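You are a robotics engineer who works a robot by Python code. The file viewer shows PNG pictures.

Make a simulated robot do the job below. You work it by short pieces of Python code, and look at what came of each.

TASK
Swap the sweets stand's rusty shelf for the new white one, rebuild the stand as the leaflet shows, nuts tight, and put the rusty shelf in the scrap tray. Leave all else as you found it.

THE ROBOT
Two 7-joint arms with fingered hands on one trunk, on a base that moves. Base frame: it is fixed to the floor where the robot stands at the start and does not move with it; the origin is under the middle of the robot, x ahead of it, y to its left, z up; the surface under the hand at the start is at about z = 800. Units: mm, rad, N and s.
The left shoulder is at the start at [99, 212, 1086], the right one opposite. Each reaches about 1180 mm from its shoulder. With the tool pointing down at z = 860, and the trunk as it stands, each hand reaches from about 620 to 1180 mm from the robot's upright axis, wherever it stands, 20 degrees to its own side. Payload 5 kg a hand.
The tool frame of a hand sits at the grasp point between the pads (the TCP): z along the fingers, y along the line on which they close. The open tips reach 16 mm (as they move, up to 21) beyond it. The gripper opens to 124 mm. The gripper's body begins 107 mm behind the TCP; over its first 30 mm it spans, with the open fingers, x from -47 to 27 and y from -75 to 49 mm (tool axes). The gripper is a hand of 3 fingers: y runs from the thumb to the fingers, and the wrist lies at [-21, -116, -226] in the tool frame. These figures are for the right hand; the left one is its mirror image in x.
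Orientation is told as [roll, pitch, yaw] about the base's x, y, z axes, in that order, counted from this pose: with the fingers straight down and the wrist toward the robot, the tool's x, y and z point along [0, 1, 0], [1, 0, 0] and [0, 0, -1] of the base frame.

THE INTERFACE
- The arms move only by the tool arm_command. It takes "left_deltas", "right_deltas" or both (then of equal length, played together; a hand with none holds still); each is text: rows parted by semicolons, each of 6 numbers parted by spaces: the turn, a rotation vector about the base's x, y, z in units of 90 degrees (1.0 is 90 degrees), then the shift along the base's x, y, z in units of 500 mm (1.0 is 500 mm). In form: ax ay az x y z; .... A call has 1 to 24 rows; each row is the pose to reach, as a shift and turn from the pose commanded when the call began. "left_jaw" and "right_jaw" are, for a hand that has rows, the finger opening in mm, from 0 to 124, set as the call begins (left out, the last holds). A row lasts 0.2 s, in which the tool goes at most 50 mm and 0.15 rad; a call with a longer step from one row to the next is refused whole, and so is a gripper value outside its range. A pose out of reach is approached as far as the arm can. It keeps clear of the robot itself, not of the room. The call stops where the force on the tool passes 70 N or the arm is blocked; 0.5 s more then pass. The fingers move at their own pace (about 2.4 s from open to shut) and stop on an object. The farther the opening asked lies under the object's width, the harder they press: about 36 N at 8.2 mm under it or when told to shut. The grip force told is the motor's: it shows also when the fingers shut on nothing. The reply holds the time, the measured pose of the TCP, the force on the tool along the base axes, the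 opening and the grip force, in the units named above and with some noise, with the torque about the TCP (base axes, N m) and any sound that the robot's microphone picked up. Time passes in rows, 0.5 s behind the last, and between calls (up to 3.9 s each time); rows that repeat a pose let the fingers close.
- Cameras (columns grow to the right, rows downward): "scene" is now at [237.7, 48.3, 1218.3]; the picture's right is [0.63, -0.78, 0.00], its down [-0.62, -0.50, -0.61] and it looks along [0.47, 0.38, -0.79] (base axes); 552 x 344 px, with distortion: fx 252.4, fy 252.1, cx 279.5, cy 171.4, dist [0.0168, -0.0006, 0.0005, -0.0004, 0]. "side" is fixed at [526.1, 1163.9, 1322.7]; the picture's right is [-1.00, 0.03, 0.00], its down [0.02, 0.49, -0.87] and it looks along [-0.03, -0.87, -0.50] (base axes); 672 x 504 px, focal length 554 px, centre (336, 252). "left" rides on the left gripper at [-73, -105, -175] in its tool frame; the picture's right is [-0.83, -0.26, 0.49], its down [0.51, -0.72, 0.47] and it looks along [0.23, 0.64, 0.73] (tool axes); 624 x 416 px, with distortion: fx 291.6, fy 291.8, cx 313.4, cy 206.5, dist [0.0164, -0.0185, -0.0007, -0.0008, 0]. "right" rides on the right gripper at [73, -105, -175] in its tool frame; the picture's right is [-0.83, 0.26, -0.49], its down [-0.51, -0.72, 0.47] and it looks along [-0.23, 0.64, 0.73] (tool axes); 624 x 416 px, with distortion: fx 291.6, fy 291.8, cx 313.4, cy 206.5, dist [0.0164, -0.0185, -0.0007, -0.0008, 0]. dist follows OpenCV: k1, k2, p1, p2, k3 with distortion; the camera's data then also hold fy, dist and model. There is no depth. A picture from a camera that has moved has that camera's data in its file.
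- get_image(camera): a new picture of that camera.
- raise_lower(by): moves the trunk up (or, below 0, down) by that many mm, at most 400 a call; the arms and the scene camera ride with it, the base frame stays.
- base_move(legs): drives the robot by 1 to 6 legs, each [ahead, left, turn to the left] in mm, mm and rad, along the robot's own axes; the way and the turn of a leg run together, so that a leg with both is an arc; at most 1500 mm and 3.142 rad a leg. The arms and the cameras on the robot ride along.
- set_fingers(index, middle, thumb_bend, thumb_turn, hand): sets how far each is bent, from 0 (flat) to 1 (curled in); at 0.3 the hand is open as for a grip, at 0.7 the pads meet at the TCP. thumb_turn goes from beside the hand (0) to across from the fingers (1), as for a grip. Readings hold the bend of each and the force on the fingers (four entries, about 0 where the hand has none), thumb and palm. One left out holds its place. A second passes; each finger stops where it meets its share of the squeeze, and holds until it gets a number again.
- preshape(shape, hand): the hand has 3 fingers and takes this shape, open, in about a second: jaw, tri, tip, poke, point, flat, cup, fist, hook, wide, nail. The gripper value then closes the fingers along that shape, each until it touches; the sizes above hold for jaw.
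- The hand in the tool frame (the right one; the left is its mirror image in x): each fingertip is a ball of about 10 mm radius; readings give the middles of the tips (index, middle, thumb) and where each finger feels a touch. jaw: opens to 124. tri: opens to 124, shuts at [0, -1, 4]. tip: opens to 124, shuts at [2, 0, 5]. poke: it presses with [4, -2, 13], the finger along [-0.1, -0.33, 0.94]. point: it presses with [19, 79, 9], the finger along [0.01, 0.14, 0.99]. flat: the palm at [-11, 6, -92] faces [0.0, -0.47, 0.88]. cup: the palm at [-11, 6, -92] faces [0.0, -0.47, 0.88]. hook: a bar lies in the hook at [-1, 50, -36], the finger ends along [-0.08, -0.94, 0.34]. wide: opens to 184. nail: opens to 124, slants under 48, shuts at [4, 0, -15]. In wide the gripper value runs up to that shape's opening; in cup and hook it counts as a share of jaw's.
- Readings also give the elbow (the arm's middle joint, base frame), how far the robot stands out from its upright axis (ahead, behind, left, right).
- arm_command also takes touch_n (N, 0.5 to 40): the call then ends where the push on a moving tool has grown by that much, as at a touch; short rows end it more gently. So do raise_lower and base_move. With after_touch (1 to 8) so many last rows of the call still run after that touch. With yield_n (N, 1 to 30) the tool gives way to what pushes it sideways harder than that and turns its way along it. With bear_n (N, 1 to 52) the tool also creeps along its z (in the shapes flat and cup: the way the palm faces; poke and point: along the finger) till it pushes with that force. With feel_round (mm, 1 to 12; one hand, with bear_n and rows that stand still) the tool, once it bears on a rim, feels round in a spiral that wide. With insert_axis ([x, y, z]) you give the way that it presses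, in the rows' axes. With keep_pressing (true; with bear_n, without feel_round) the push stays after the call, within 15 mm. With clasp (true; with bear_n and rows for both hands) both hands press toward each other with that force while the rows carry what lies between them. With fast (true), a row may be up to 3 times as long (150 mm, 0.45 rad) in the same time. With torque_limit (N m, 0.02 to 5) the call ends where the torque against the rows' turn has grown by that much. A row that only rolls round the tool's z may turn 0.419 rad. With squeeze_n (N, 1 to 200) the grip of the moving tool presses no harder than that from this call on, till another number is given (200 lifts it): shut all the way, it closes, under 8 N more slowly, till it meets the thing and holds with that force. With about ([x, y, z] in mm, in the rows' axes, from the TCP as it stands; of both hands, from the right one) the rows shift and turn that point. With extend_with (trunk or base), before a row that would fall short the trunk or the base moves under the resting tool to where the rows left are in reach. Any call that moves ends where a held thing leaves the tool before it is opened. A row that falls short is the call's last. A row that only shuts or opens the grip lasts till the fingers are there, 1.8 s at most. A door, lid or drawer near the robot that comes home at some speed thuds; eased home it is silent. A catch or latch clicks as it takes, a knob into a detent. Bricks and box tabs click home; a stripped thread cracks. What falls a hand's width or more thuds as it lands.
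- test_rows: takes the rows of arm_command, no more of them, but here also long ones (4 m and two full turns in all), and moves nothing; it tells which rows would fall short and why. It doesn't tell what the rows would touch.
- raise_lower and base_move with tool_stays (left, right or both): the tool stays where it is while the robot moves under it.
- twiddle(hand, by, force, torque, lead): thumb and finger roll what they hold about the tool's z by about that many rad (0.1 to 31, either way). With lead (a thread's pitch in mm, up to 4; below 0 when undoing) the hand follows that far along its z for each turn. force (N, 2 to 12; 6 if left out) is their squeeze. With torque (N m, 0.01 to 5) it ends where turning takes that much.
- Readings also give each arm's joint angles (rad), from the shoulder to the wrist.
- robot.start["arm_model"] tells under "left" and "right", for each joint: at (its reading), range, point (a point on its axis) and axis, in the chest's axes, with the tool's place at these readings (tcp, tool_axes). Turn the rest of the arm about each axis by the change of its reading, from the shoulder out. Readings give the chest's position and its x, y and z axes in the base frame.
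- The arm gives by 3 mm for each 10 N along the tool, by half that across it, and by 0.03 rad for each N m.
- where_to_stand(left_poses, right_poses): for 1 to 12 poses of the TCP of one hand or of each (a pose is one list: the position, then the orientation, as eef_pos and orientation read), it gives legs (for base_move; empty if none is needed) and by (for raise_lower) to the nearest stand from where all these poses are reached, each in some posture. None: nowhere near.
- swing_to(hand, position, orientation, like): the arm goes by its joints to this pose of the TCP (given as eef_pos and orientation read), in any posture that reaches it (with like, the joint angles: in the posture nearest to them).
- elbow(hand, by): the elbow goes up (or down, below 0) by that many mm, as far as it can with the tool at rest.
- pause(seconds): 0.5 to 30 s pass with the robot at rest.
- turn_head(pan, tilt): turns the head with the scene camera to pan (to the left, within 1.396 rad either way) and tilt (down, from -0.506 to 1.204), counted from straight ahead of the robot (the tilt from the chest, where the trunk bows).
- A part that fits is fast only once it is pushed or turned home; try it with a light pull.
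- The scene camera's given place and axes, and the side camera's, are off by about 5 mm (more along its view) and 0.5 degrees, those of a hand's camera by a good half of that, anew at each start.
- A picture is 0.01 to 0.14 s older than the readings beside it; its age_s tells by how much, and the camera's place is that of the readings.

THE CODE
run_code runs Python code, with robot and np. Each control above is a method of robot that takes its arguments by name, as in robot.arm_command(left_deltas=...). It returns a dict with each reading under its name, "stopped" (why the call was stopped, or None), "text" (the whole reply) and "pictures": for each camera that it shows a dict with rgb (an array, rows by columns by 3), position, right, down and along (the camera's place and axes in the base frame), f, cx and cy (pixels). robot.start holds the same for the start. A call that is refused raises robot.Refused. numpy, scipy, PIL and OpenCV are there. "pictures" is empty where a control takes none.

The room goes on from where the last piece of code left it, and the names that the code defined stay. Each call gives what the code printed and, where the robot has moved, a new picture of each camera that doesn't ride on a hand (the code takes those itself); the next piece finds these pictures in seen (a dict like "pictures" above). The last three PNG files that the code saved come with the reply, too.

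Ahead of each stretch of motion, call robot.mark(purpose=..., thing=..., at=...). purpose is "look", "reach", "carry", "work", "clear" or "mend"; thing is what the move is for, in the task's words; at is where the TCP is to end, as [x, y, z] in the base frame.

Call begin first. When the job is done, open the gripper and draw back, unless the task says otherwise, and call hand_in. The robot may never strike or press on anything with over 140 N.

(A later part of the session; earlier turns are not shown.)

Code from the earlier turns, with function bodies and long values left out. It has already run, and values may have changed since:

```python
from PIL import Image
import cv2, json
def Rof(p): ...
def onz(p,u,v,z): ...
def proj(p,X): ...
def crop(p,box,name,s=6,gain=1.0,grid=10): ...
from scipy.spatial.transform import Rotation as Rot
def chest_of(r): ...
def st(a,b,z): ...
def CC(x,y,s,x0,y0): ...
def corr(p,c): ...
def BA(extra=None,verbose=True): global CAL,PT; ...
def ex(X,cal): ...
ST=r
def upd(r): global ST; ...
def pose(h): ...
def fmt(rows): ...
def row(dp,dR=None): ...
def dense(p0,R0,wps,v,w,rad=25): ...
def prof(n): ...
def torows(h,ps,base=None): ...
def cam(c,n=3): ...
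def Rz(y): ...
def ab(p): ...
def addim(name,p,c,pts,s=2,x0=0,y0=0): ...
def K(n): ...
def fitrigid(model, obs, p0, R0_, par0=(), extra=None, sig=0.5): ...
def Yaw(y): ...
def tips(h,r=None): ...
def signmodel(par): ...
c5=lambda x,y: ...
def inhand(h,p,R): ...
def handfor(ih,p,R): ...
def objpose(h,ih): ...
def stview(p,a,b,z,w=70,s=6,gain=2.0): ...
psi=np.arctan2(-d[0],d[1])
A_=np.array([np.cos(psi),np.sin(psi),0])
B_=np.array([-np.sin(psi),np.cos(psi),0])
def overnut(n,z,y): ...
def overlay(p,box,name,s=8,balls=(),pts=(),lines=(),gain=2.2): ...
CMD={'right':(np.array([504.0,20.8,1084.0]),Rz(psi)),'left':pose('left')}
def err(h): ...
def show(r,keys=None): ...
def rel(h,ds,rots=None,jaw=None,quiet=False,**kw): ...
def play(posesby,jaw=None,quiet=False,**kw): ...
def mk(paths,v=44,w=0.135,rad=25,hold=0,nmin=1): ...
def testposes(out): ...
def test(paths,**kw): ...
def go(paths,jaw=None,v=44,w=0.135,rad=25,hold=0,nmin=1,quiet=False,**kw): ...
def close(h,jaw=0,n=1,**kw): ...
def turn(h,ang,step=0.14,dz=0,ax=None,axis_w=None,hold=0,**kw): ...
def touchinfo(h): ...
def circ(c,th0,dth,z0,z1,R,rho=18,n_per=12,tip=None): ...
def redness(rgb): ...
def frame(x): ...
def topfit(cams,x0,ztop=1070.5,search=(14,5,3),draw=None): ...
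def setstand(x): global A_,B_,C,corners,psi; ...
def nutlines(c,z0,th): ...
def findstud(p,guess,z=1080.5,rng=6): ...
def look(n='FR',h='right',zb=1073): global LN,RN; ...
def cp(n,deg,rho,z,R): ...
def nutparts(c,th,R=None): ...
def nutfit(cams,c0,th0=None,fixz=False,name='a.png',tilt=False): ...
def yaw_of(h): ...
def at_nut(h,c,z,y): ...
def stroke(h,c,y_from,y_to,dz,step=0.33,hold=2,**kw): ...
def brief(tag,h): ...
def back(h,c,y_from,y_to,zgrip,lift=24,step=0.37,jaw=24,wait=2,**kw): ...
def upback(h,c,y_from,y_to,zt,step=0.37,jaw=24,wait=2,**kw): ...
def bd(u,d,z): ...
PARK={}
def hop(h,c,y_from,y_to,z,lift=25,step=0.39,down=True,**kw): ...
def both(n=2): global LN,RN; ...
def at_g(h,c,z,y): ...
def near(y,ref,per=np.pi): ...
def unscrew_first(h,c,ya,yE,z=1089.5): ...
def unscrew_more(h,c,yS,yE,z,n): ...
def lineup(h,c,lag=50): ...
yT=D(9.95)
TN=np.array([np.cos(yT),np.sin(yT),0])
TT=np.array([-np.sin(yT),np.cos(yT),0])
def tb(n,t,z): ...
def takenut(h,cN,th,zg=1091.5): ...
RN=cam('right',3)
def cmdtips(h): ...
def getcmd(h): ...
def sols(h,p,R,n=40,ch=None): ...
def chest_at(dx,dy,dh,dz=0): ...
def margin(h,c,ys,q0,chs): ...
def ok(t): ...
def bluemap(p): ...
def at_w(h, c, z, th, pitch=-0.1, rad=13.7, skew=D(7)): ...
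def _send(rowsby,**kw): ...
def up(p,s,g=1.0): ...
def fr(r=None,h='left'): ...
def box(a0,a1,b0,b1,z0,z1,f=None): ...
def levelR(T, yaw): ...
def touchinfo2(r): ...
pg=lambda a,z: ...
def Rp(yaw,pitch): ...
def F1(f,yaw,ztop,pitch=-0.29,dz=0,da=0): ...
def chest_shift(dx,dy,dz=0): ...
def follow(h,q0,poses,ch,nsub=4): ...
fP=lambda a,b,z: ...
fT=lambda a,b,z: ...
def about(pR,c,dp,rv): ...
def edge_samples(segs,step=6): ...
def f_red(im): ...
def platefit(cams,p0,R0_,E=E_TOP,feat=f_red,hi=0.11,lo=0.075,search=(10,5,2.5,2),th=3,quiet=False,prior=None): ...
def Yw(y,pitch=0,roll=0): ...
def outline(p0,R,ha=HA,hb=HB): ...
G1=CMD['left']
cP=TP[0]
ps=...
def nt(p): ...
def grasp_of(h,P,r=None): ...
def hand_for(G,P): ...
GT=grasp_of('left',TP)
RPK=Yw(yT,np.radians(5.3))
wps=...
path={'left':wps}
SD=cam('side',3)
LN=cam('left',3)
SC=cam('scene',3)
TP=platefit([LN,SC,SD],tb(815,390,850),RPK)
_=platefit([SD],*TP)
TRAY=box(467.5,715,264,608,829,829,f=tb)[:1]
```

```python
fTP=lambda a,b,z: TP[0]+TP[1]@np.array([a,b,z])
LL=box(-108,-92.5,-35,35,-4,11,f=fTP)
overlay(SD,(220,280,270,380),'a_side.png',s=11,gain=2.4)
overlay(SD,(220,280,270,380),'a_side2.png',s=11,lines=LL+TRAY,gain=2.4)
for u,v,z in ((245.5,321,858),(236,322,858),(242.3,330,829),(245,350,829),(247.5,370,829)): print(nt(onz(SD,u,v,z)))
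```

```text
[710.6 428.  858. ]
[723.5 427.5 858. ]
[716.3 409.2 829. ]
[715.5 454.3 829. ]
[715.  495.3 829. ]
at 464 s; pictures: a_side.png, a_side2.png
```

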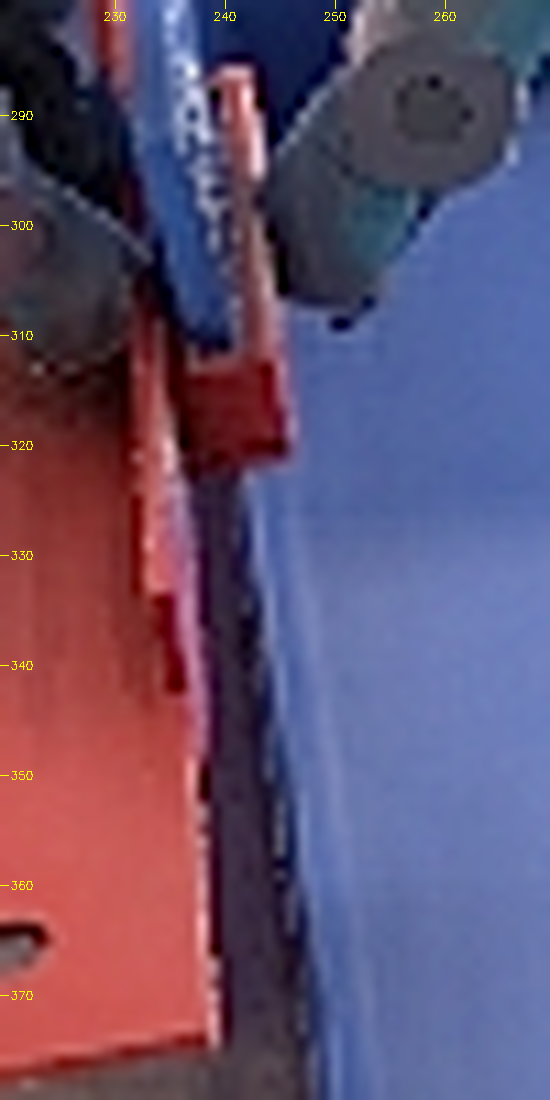

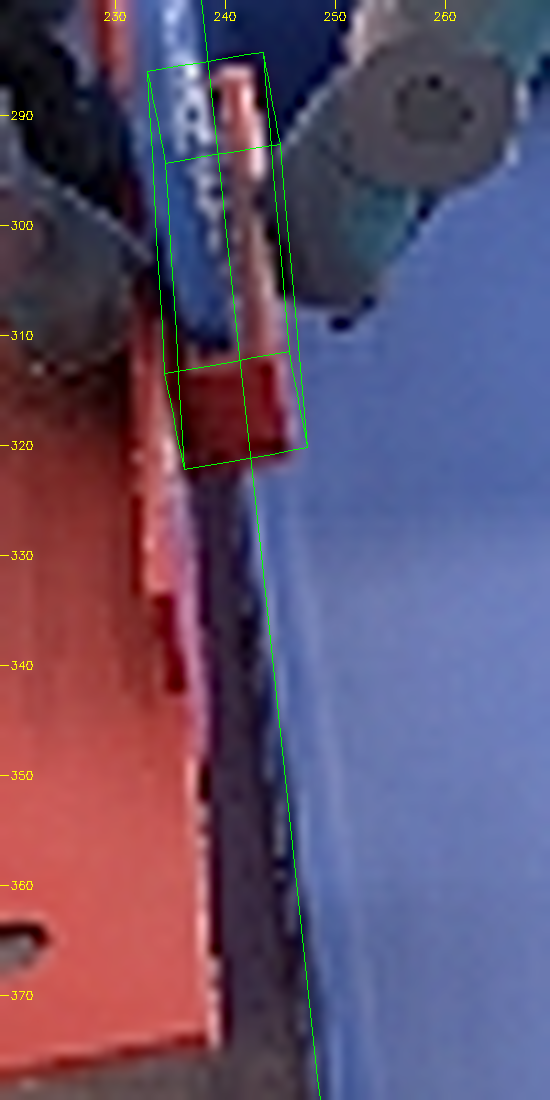

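```python
G2=CMD['left']; cH=fTP(-99,0,-4)
rv=np.array([0,0,np.radians(1.5)])+TT*np.radians(1.8)-TN*np.radians(0.5)
ps=[about(G2,cH,-TN*2.2*min(1,z/18)+[0,0,-z],rv*min(1,z/18)) for z in (5,12,19,22)]
play({'left':ps},quiet=True); fr()
r=rel('left',[[0,0,-1.5*i] for i in range(1,9)],touch_n=2.5,quiet=True); fr()
r=upd(robot.pause(seconds=0.5)); fr()
SD=cam('side',3); LN=cam('left',3); SC=cam('scene',3)
TP=platefit([LN,SC,SD],tb(813,389,824),RPK); print(nt(TP[0]))
overlay(SD,(70,260,330,480),'a_side.png',s=4,gain=2.0)
overlay(SD,(220,290,270,390),'a_side2.png',s=11,gain=2.4)
```

```text
t 464.9 jaw pos [640.1, 505.2, 850.7] bend [0.67, 0.66, 0.65, 1.0] tips [[-9.9, 13.9, 5.1], [17.3, 15.4, 4.2], [0.5, -17.0, 2.7]] ff [21.2, 14.5, 0.1, 0.1, 35.3, 0.1] w 10.6 gf 35.9 F [-0.1, -0.9, -4.5] M [-0.08, 0.33, -0.02] stopped None
left_touch [[-10.1, 7.6, 2.3], [17.6, 9.2, 2.7], [-0.3, -10.4, 4.5]]
t 465.9 jaw pos [639.3, 504.1, 848.0] bend [0.67, 0.67, 0.65, 1.0] tips [[-3.9, 14.6, 4.8], [17.4, 13.6, 4.3], [2.1, -16.9, 2.7]] ff [24.6, 12.1, 0.0, 0.0, 36.0, 0.0] w 10.7 gf 35.4 F [0.1, 0.5, -1.8] M [-0.11, 0.3, -0.04] stopped stopped in row 3 (left hand): the force on the tool changed by as much as was asked; the commanded pose now lies on the row's line, as far along as the tool got
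left_touch [[-3.4, 8.8, 3.0], [17.0, 7.6, 2.1], [2.7, -10.6, 4.7]]
t 466.4 jaw pos [639.3, 504.1, 848.0] bend [0.67, 0.67, 0.65, 1.0] tips [[-3.9, 14.6, 4.8], [17.4, 13.6, 4.3], [2.1, -16.9, 2.7]] ff [24.7, 12.1, 0.1, 0.1, 36.1, 0.1] w 10.7 gf 35.6 F [0.73, -0.28, -1.78] M [-0.07, 0.32, 0.0] stopped None
left_touch [[-4.2, 9.1, 2.7], [16.6, 7.7, 2.2], [2.8, -11.1, 4.4]]
plate [735.8 528.4 820.4] rpy [-0.75  5.77 12.97] n [50, 42, 76] res 0.39 sd [0.29 0.18 0.31 0.07 0.17 0.11]
[816.  393.3 820.4]
at 466 s; pictures: scene, side, a_side.png, a_side2.png
```

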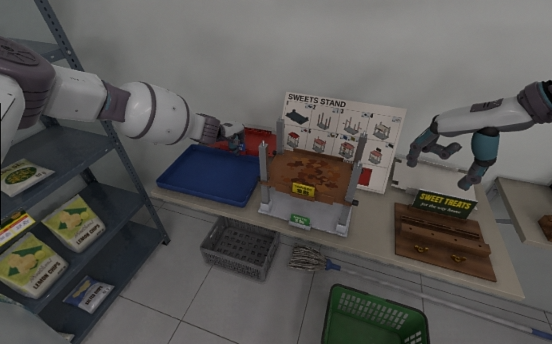

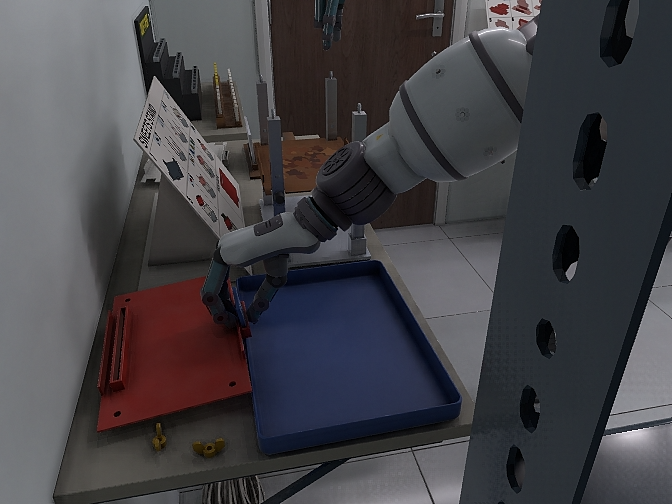

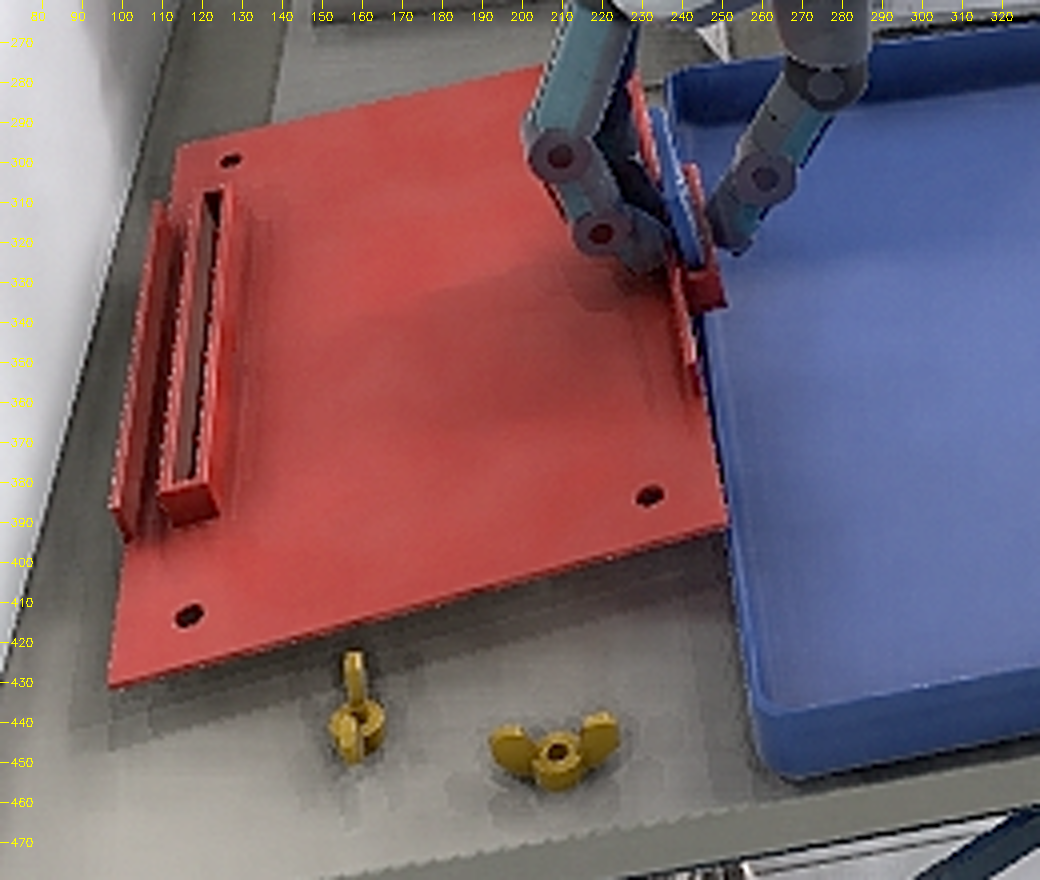

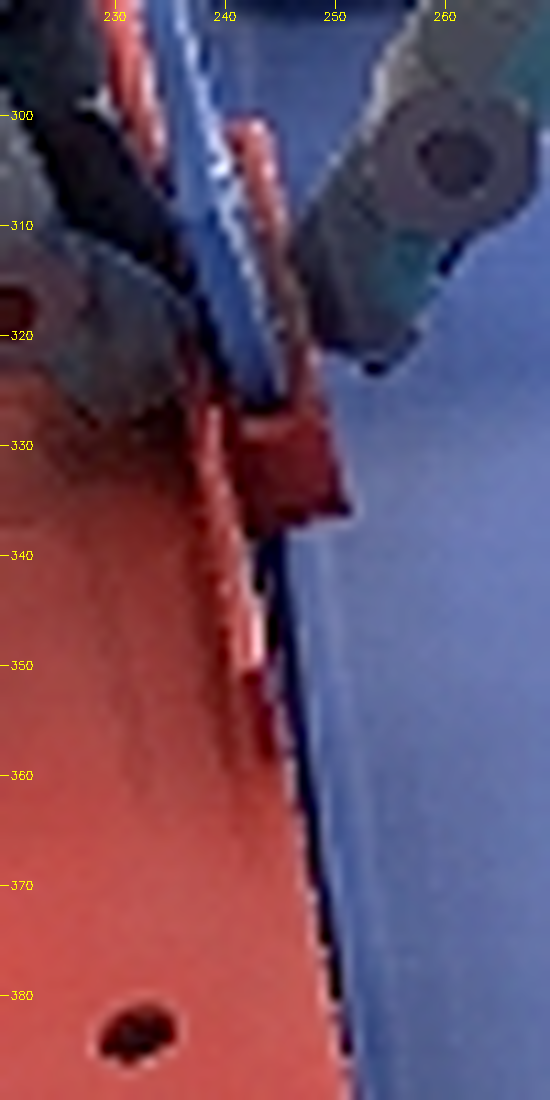

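```python
CMD['left']=(getcmd('left'),CMD['left'][1]); G3=CMD['left']; cT=tips('left'); cT=(cT[2]+cT[:2].mean(0))/2
ps=[about(G3,cT,[0,0,0],TT*0.08*t) for t in (.3,.6,.85,1,1,1)]
play({'left':ps},quiet=True); fr()
robot.mark(purpose='clear',thing='red top of the stand',at=[round(float(v),1) for v in CMD['left'][0]+[0,0,70]])
r=rel('left',[[0,0,0]]*2,jaw=42,quiet=True); fr(); print(touchinfo2(r))
SD=cam('side',3); LN=cam('left',3); SC=cam('scene',3)
TP=platefit([LN,SC,SD],*TP); print(nt(TP[0]))
_=platefit([LN],*TP); print(nt(_[0]))
overlay(SD,(70,260,330,480),'a_side.png',s=4,gain=2.0)
overlay(SD,(220,290,270,390),'a_side2.png',s=11,gain=2.4)
```

```text
t 467.7 jaw pos [638.0, 504.7, 848.5] bend [0.68, 0.68, 0.65, 1.0] tips [[-4.4, 13.7, 3.1], [17.4, 13.6, 4.3], [2.4, -17.8, 3.8]] ff [22.8, 12.1, 0.0, 0.1, 34.2, 0.0] w 10.8 gf 35.7 F [0.25, 0.12, -2.39] M [-0.08, 0.19, -0.09] stopped None
left_touch [[-3.7, 7.3, 3.4], [16.9, 6.8, 1.9], [3.4, -11.0, 4.9]]
t 469.3 jaw pos [638.2, 504.2, 848.5] bend [0.56, 0.56, 0.57, 1.0] tips [[-7.4, 31.4, 5.3], [14.9, 30.5, 4.7], [-0.2, -32.1, 3.9]] ff [0.1, 0.1, 0.0, 0.1, 0.0, 0.1] w 39.8 gf 0.1 F [0.39, -0.06, -0.72] M [0.01, 0.02, 0.06] stopped None
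["left joints allow a turn about the tool's z of: [1.396, -1.745]"]
plate [731.6 527.7 820.5] rpy [-0.71  6.49 12.41] n [50, 47, 78] res 0.53 sd [0.42 0.2  0.32 0.09 0.19 0.12]
[811.7 393.4 820.5]
plate [727.1 528.3 825.6] rpy [-0.31  6.62 12.55] n [61] res 0.19 sd [0.68 0.21 0.31 0.3  0.18 0.16]
[807.4 394.7 825.6]
at 469 s; pictures: scene, side, a_side.png, a_side2.png
```

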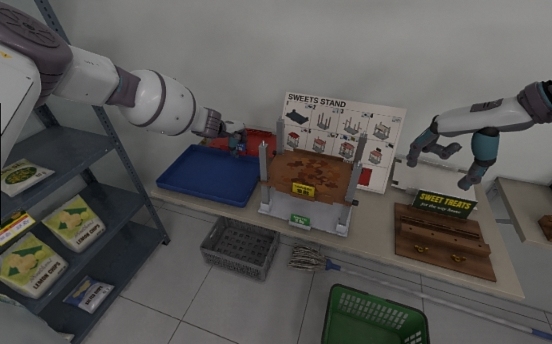

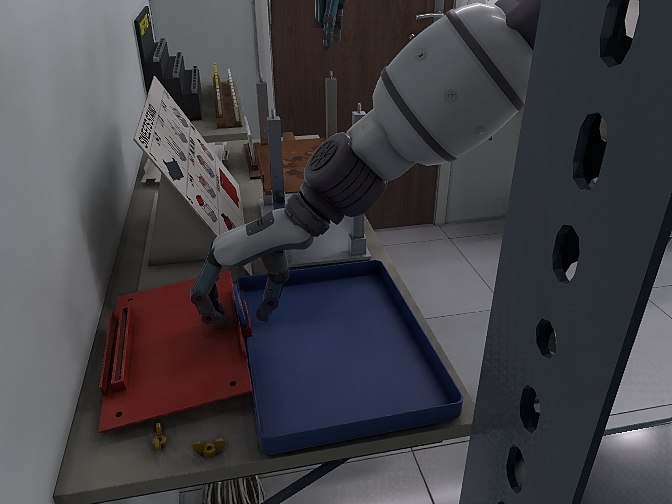

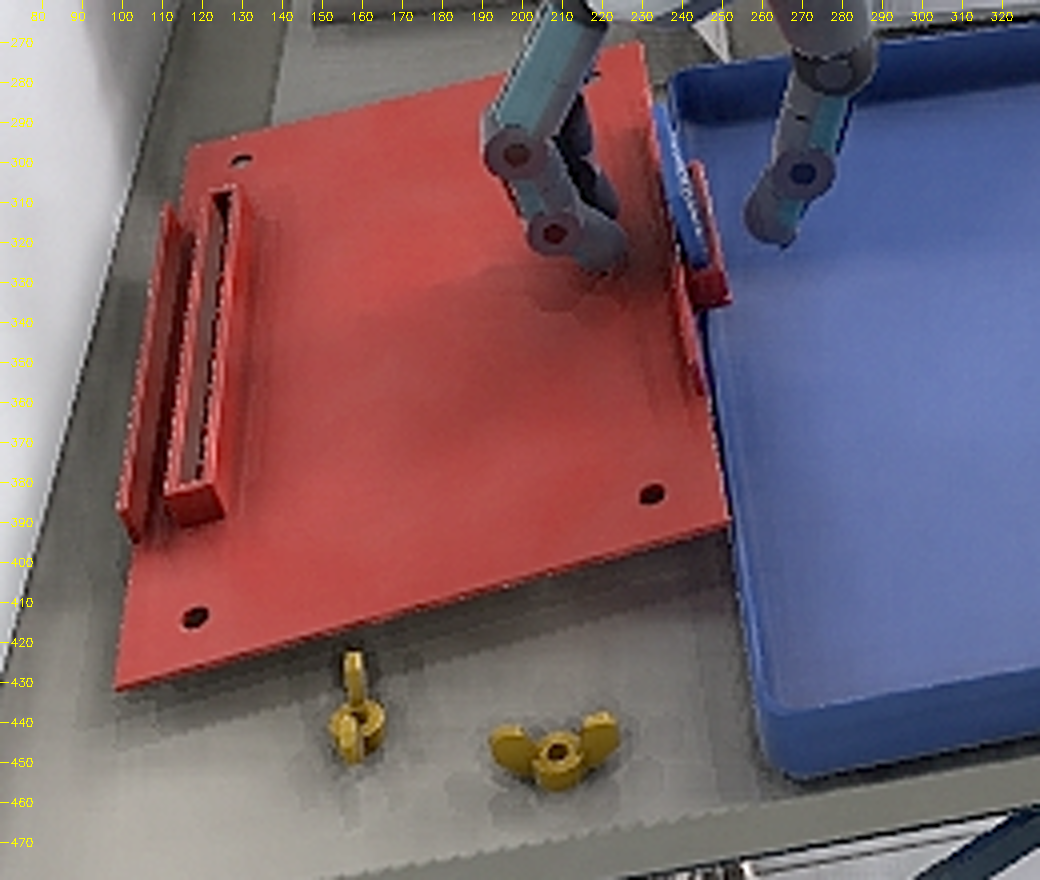

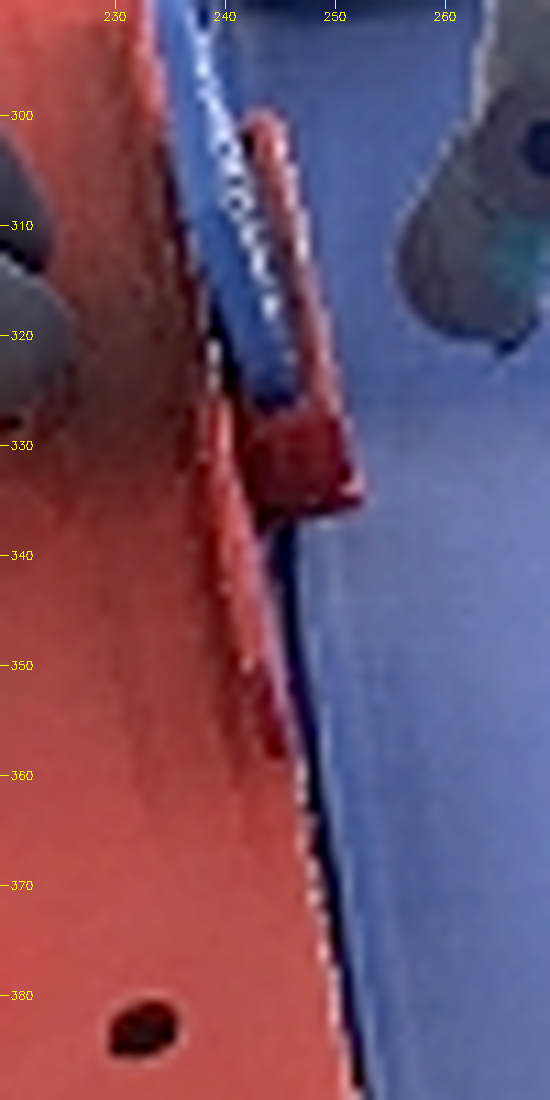

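```python
TOP_PARK=_; TOP_HAND=CMD['left']
RN=cam('right',4); SC=cam('scene',4)
LL=box(-91.3,91.3,-134.5,134.5,940,940)[:1]
for a in (-69.3,69.3):
    for b in (-125,125): LL+=box(a-10,a+10,b-10,b+10,1067.5,1067.5)[:1]
overlay(RN,(215,30,375,280),'a_right.png',s=5,lines=LL,gain=1.5)
overlay(SC,(250,110,375,240),'a_scene.png',s=8,lines=LL,gain=1.6)
```

```text
at 469 s; pictures: a_right.png, a_scene.png
```

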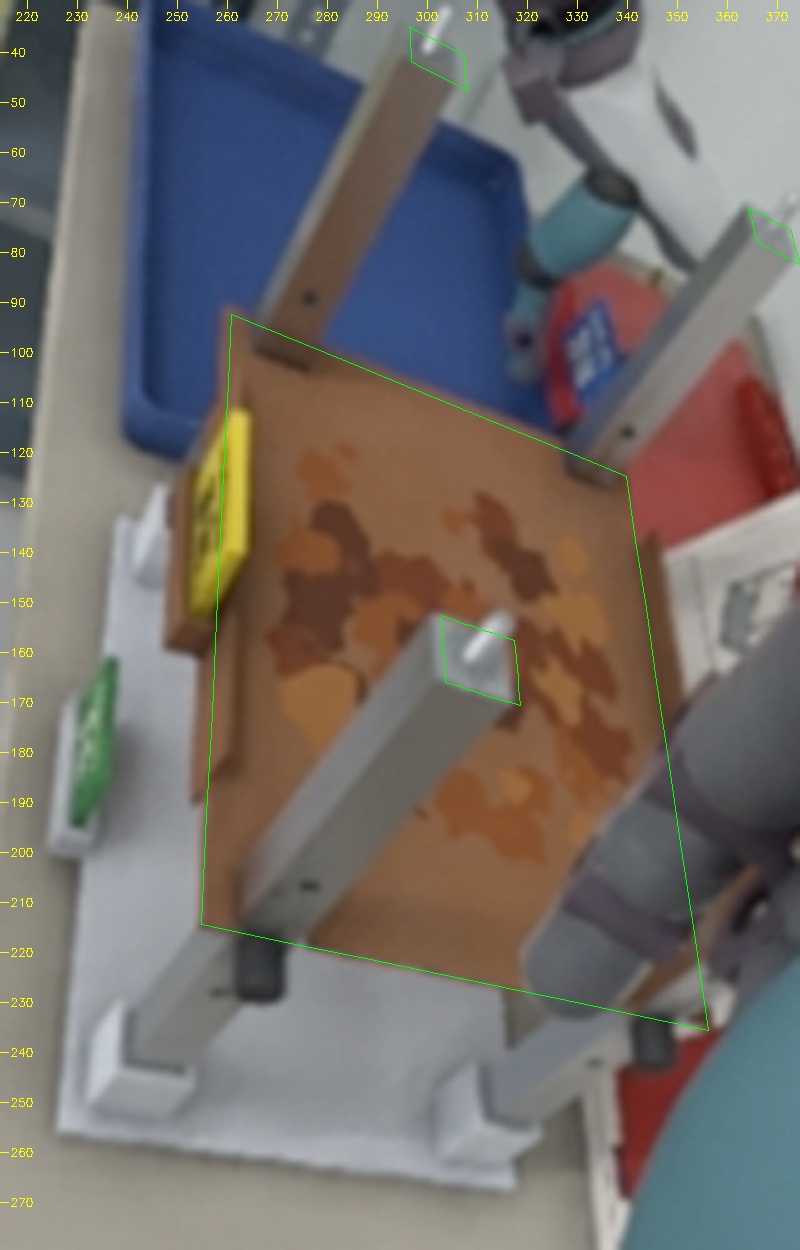

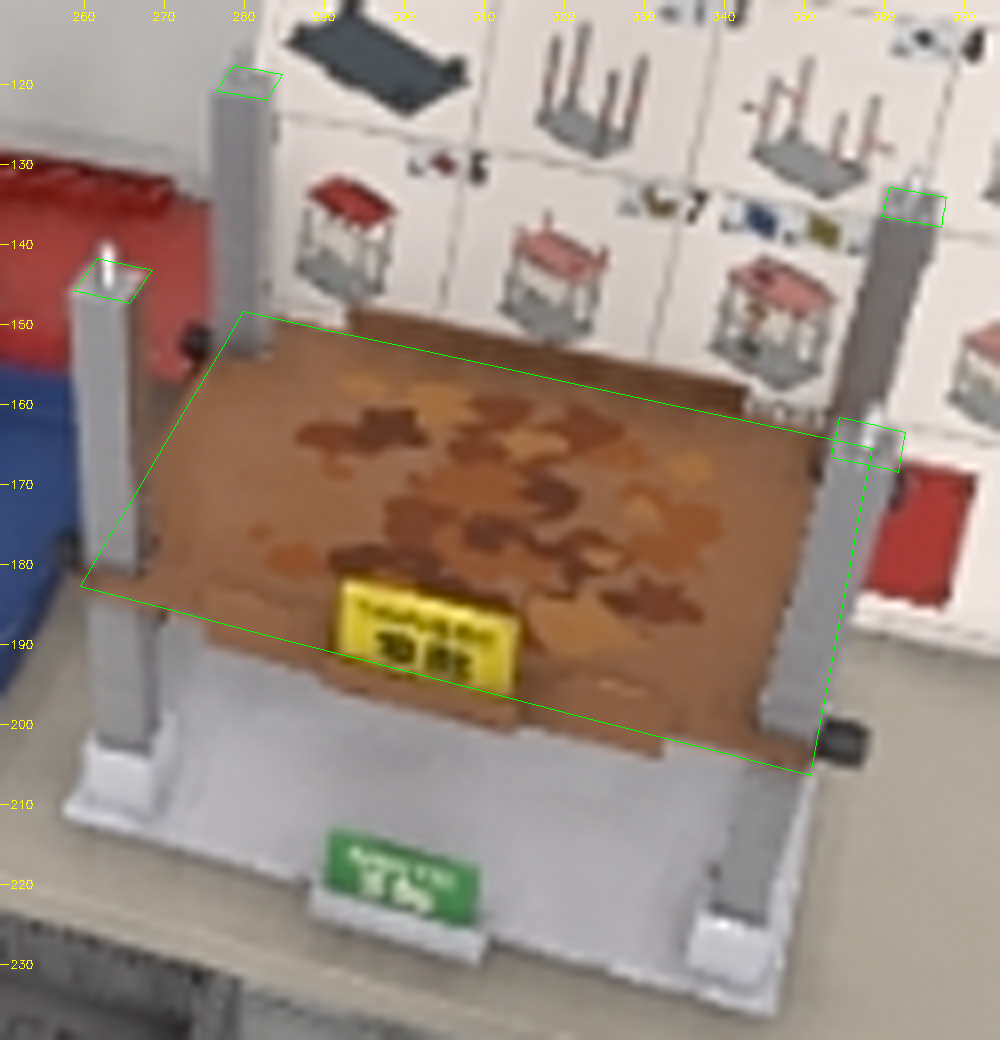

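```python
setstand(np.array([538.9,154.9,np.radians(8.55)]))
pF,RF=F1(st,psi,941.5)
robot.mark(purpose='reach',thing='rusty shelf',at=[round(float(v),1) for v in pF])
p0,R0c=CMD['left']
path={'left':[(p0+[-8,0,75],R0c),(st(-190,270,1010),RF),(st(-185,40,1025),RF),(F1(st,psi,941.5,dz=62)[0],RF)]}
if ok(test(path)): go(path,v=42,w=0.12,rad=40,hold=1,quiet=True); fr(); show(ST,['left'])
SD=cam('side',3); both(3); SC=cam('scene',3)
LL=box(-91.3,91.3,-134.5,134.5,941.5,941.5)[:1]+box(-92.5,-89.5,-85,85,926.5,956.5)+box(-106,-92.5,-35,35,937.5,952.5)
overlay(RN,(215,70,375,250),'a_right.png',s=6,lines=LL,gain=1.5)
overlay(SD,(240,90,400,220),'a_side.png',s=7,lines=LL,gain=1.8)
overlay(LN,(150,60,560,416),'a_left.png',s=3,lines=LL,gain=1.6)
```

```text
['left hand would fall short: row 13, 14, 15, 16 (row 13: joint 4 at its end (1 is at the shoulder); short by 11.0 mm and 0.0 rad; another posture of the arm reaches the last pose; with extend_with the robot looks for a place from which the rows are in reach)']
Traceback (most recent call last):
  File "code133", line 11, in <module>
    overlay(LN,(150,60,560,416),'a_left.png',s=3,lines=LL,gain=1.6)
    ~~~~~~~^^^^^^^^^^^^^^^^^^^^^^^^^^^^^^^^^^^^^^^^^^^^^^^^^^^^^^^^
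  File "code25", line 13, in overlay
    cv2.polylines(im,[np.array([f(u) for u in proj(p,D)],np.int32)],False,(0,255,0),1)
                      ~~~~~~~~^^^^^^^^^^^^^^^^^^^^^^^^^^^^^^^^^^^^
OverflowError: Python integer 2452029978 out of bounds for int32
at 469 s; pictures: scene, side, a_right.png, a_side.png, a_left.png
```

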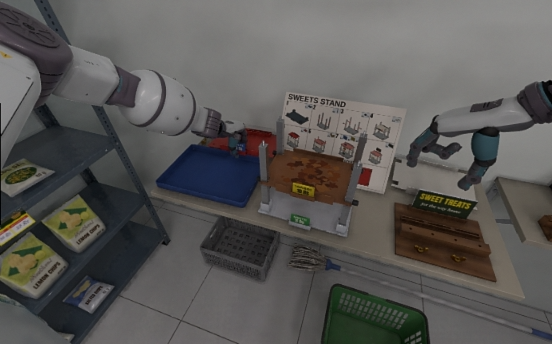

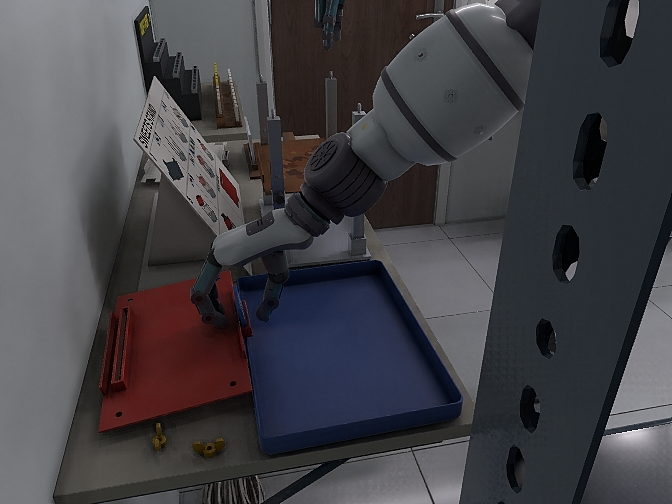

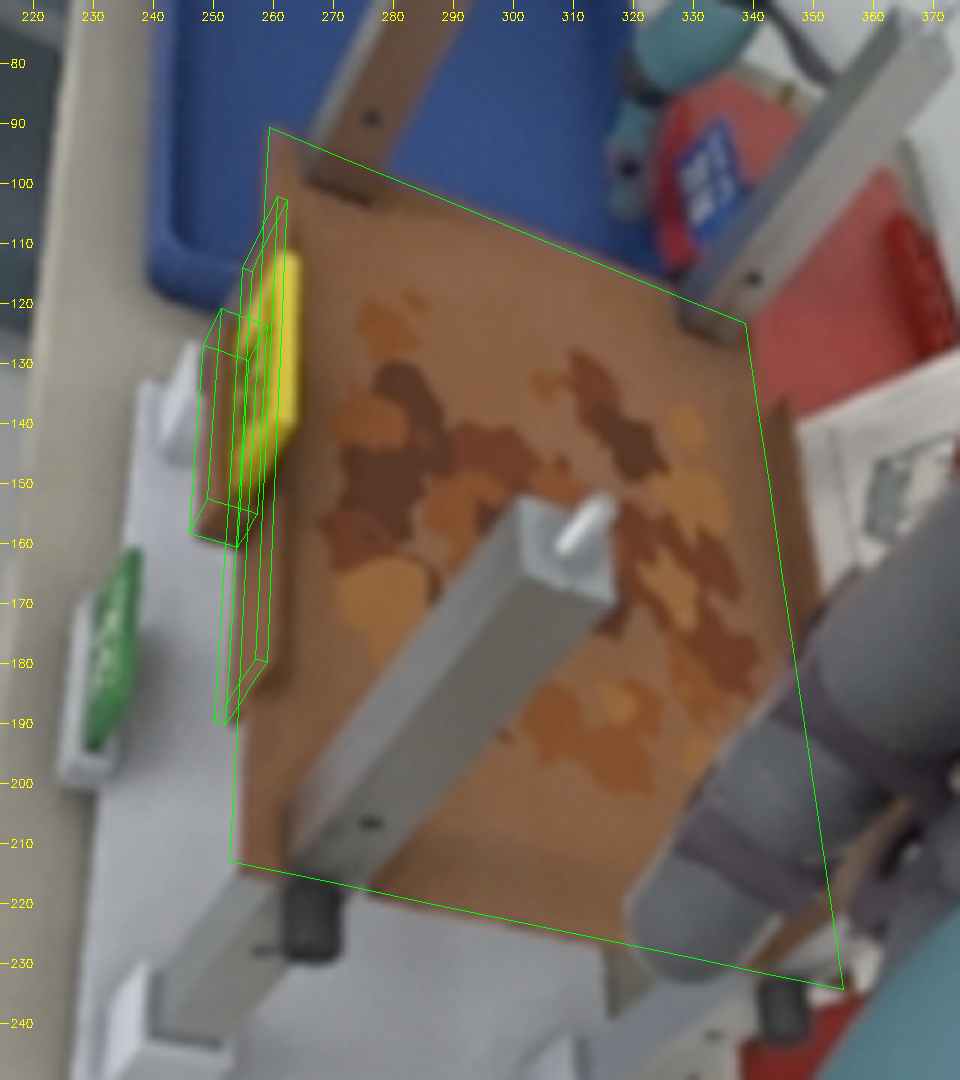

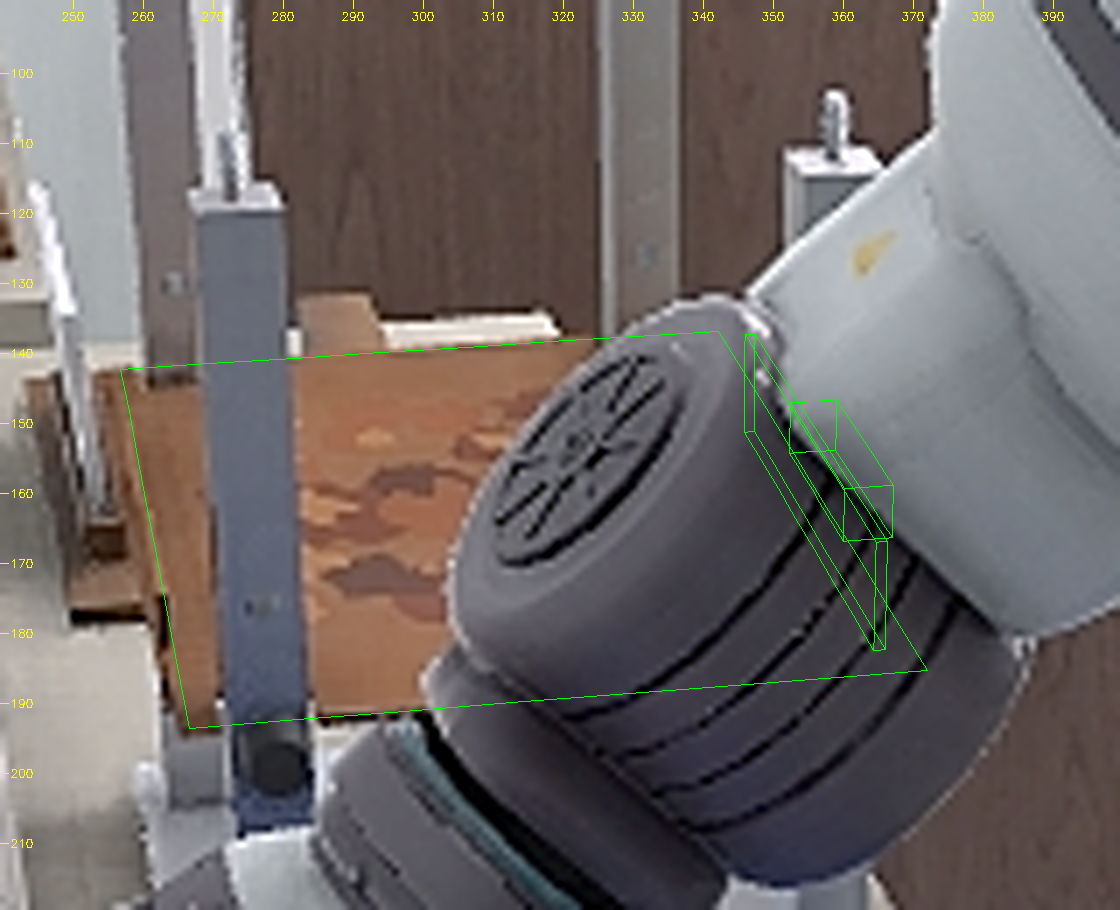

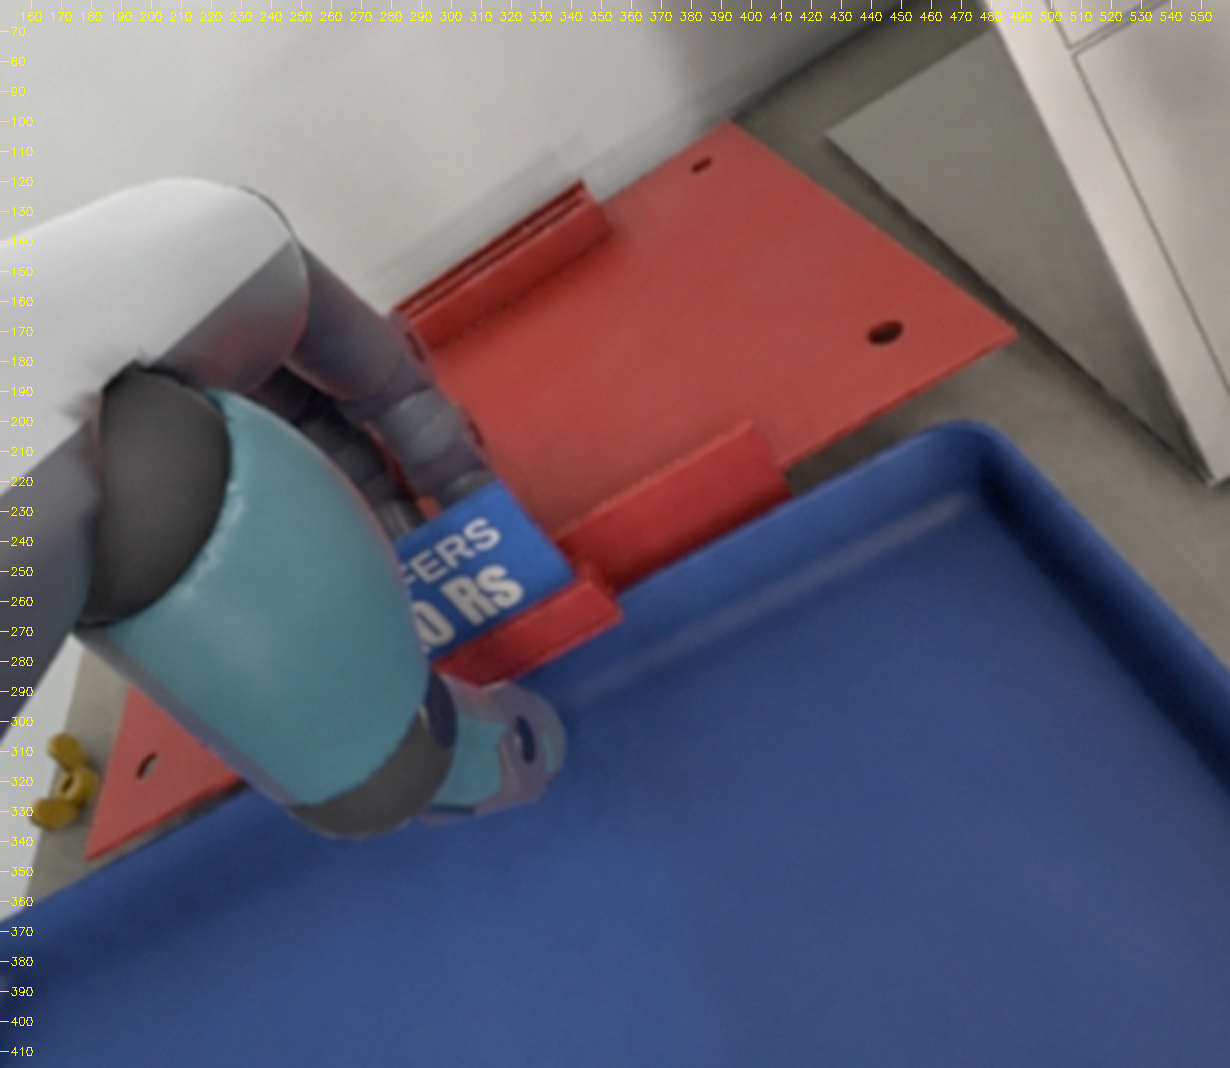

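```python
def overlay(p,box_,name,s=8,balls=(),pts=(),lines=(),gain=2.2):
    im=crop(p,box_,name,s,gain)
    f=lambda uv:(int(np.clip((uv[0]-box_[0]+.5)*s,-1e5,1e5)),int(np.clip((uv[1]-box_[1]+.5)*s,-1e5,1e5)))
    def vis(X):
        c=(np.atleast_2d(X)-p['position'])@Rof(p).T; return (c[:,2]>20)&(np.hypot(c[:,0],c[:,1])<1.7*c[:,2])
    for b in balls:
        if vis(b)[0]: d=np.linalg.norm(np.array(b)-p['position']); cv2.circle(im,f(proj(p,b)[0]),int(10/d*p['f']*s),(0,255,255),1)
    for q in pts:
        if vis(q)[0]: cv2.drawMarker(im,f(proj(p,q)[0]),(255,0,255),0,14,1)
    for L in lines:
        L=np.array(L,float)
        for i in range(len(L)-1):
            D_=np.linspace(L[i],L[i+1],12); D_=D_[vis(D_)]
            if len(D_)>1: cv2.polylines(im,[np.array([f(u) for u in proj(p,D_)],np.int32)],False,(0,255,0),1)
    Image.fromarray(im).save(name); return im
path={'left':[(p0+[-8,0,75],R0c),(st(-75,290,1090),RF),(st(-92,190,1135),RF),(st(-96,25,1135),RF),(F1(st,psi,941.5,dz=110)[0],RF),(F1(st,psi,941.5,dz=62)[0],RF)]}
if ok(test(path)): 
    go(path,v=44,w=0.12,rad=35,hold=1,quiet=True); fr(); show(ST,['left'])
    SD=cam('side',3); both(3); SC=cam('scene',3)
    overlay(RN,(215,70,375,250),'a_right.png',s=6,lines=LL,gain=1.5)
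    overlay(SD,(240,90,400,220),'a_side.png',s=7,lines=LL,gain=1.8)
    overlay(LN,(150,60,560,416),'a_left.png',s=3,lines=LL,gain=1.6)
```

```text
['every row is in reach']
t 473.7 jaw pos [441.1, 138.0, 1015.6] bend [0.56, 0.57, 0.57, 1.0] tips [[-7.4, 31.4, 5.3], [15.1, 29.9, 5.2], [-0.2, -32.1, 3.9]] ff [0.0, 0.1, 0.0, 0.0, 0.0, 0.1] w 39.7 gf 0.1 F [0.5, 0.7, -0.8] M [-0.01, -0.03, 0.02] stopped None
t 473.7 stopped: None
left pos [441.1, 138.0, 1015.6] ori [-0.003, -0.29, 0.157] err [-0.8 -0.3 -0.3] [-0.003 -0.     0.007] F [0.5, 0.7, -0.8] M [-0.01, -0.03, 0.02] w 39.7 gf 0.1 q [-0.653, 2.356, 0.654, 2.33, 0.45, -1.168, 2.066]
at 474 s; pictures: scene, side, a_right.png, a_side.png, a_left.png
```

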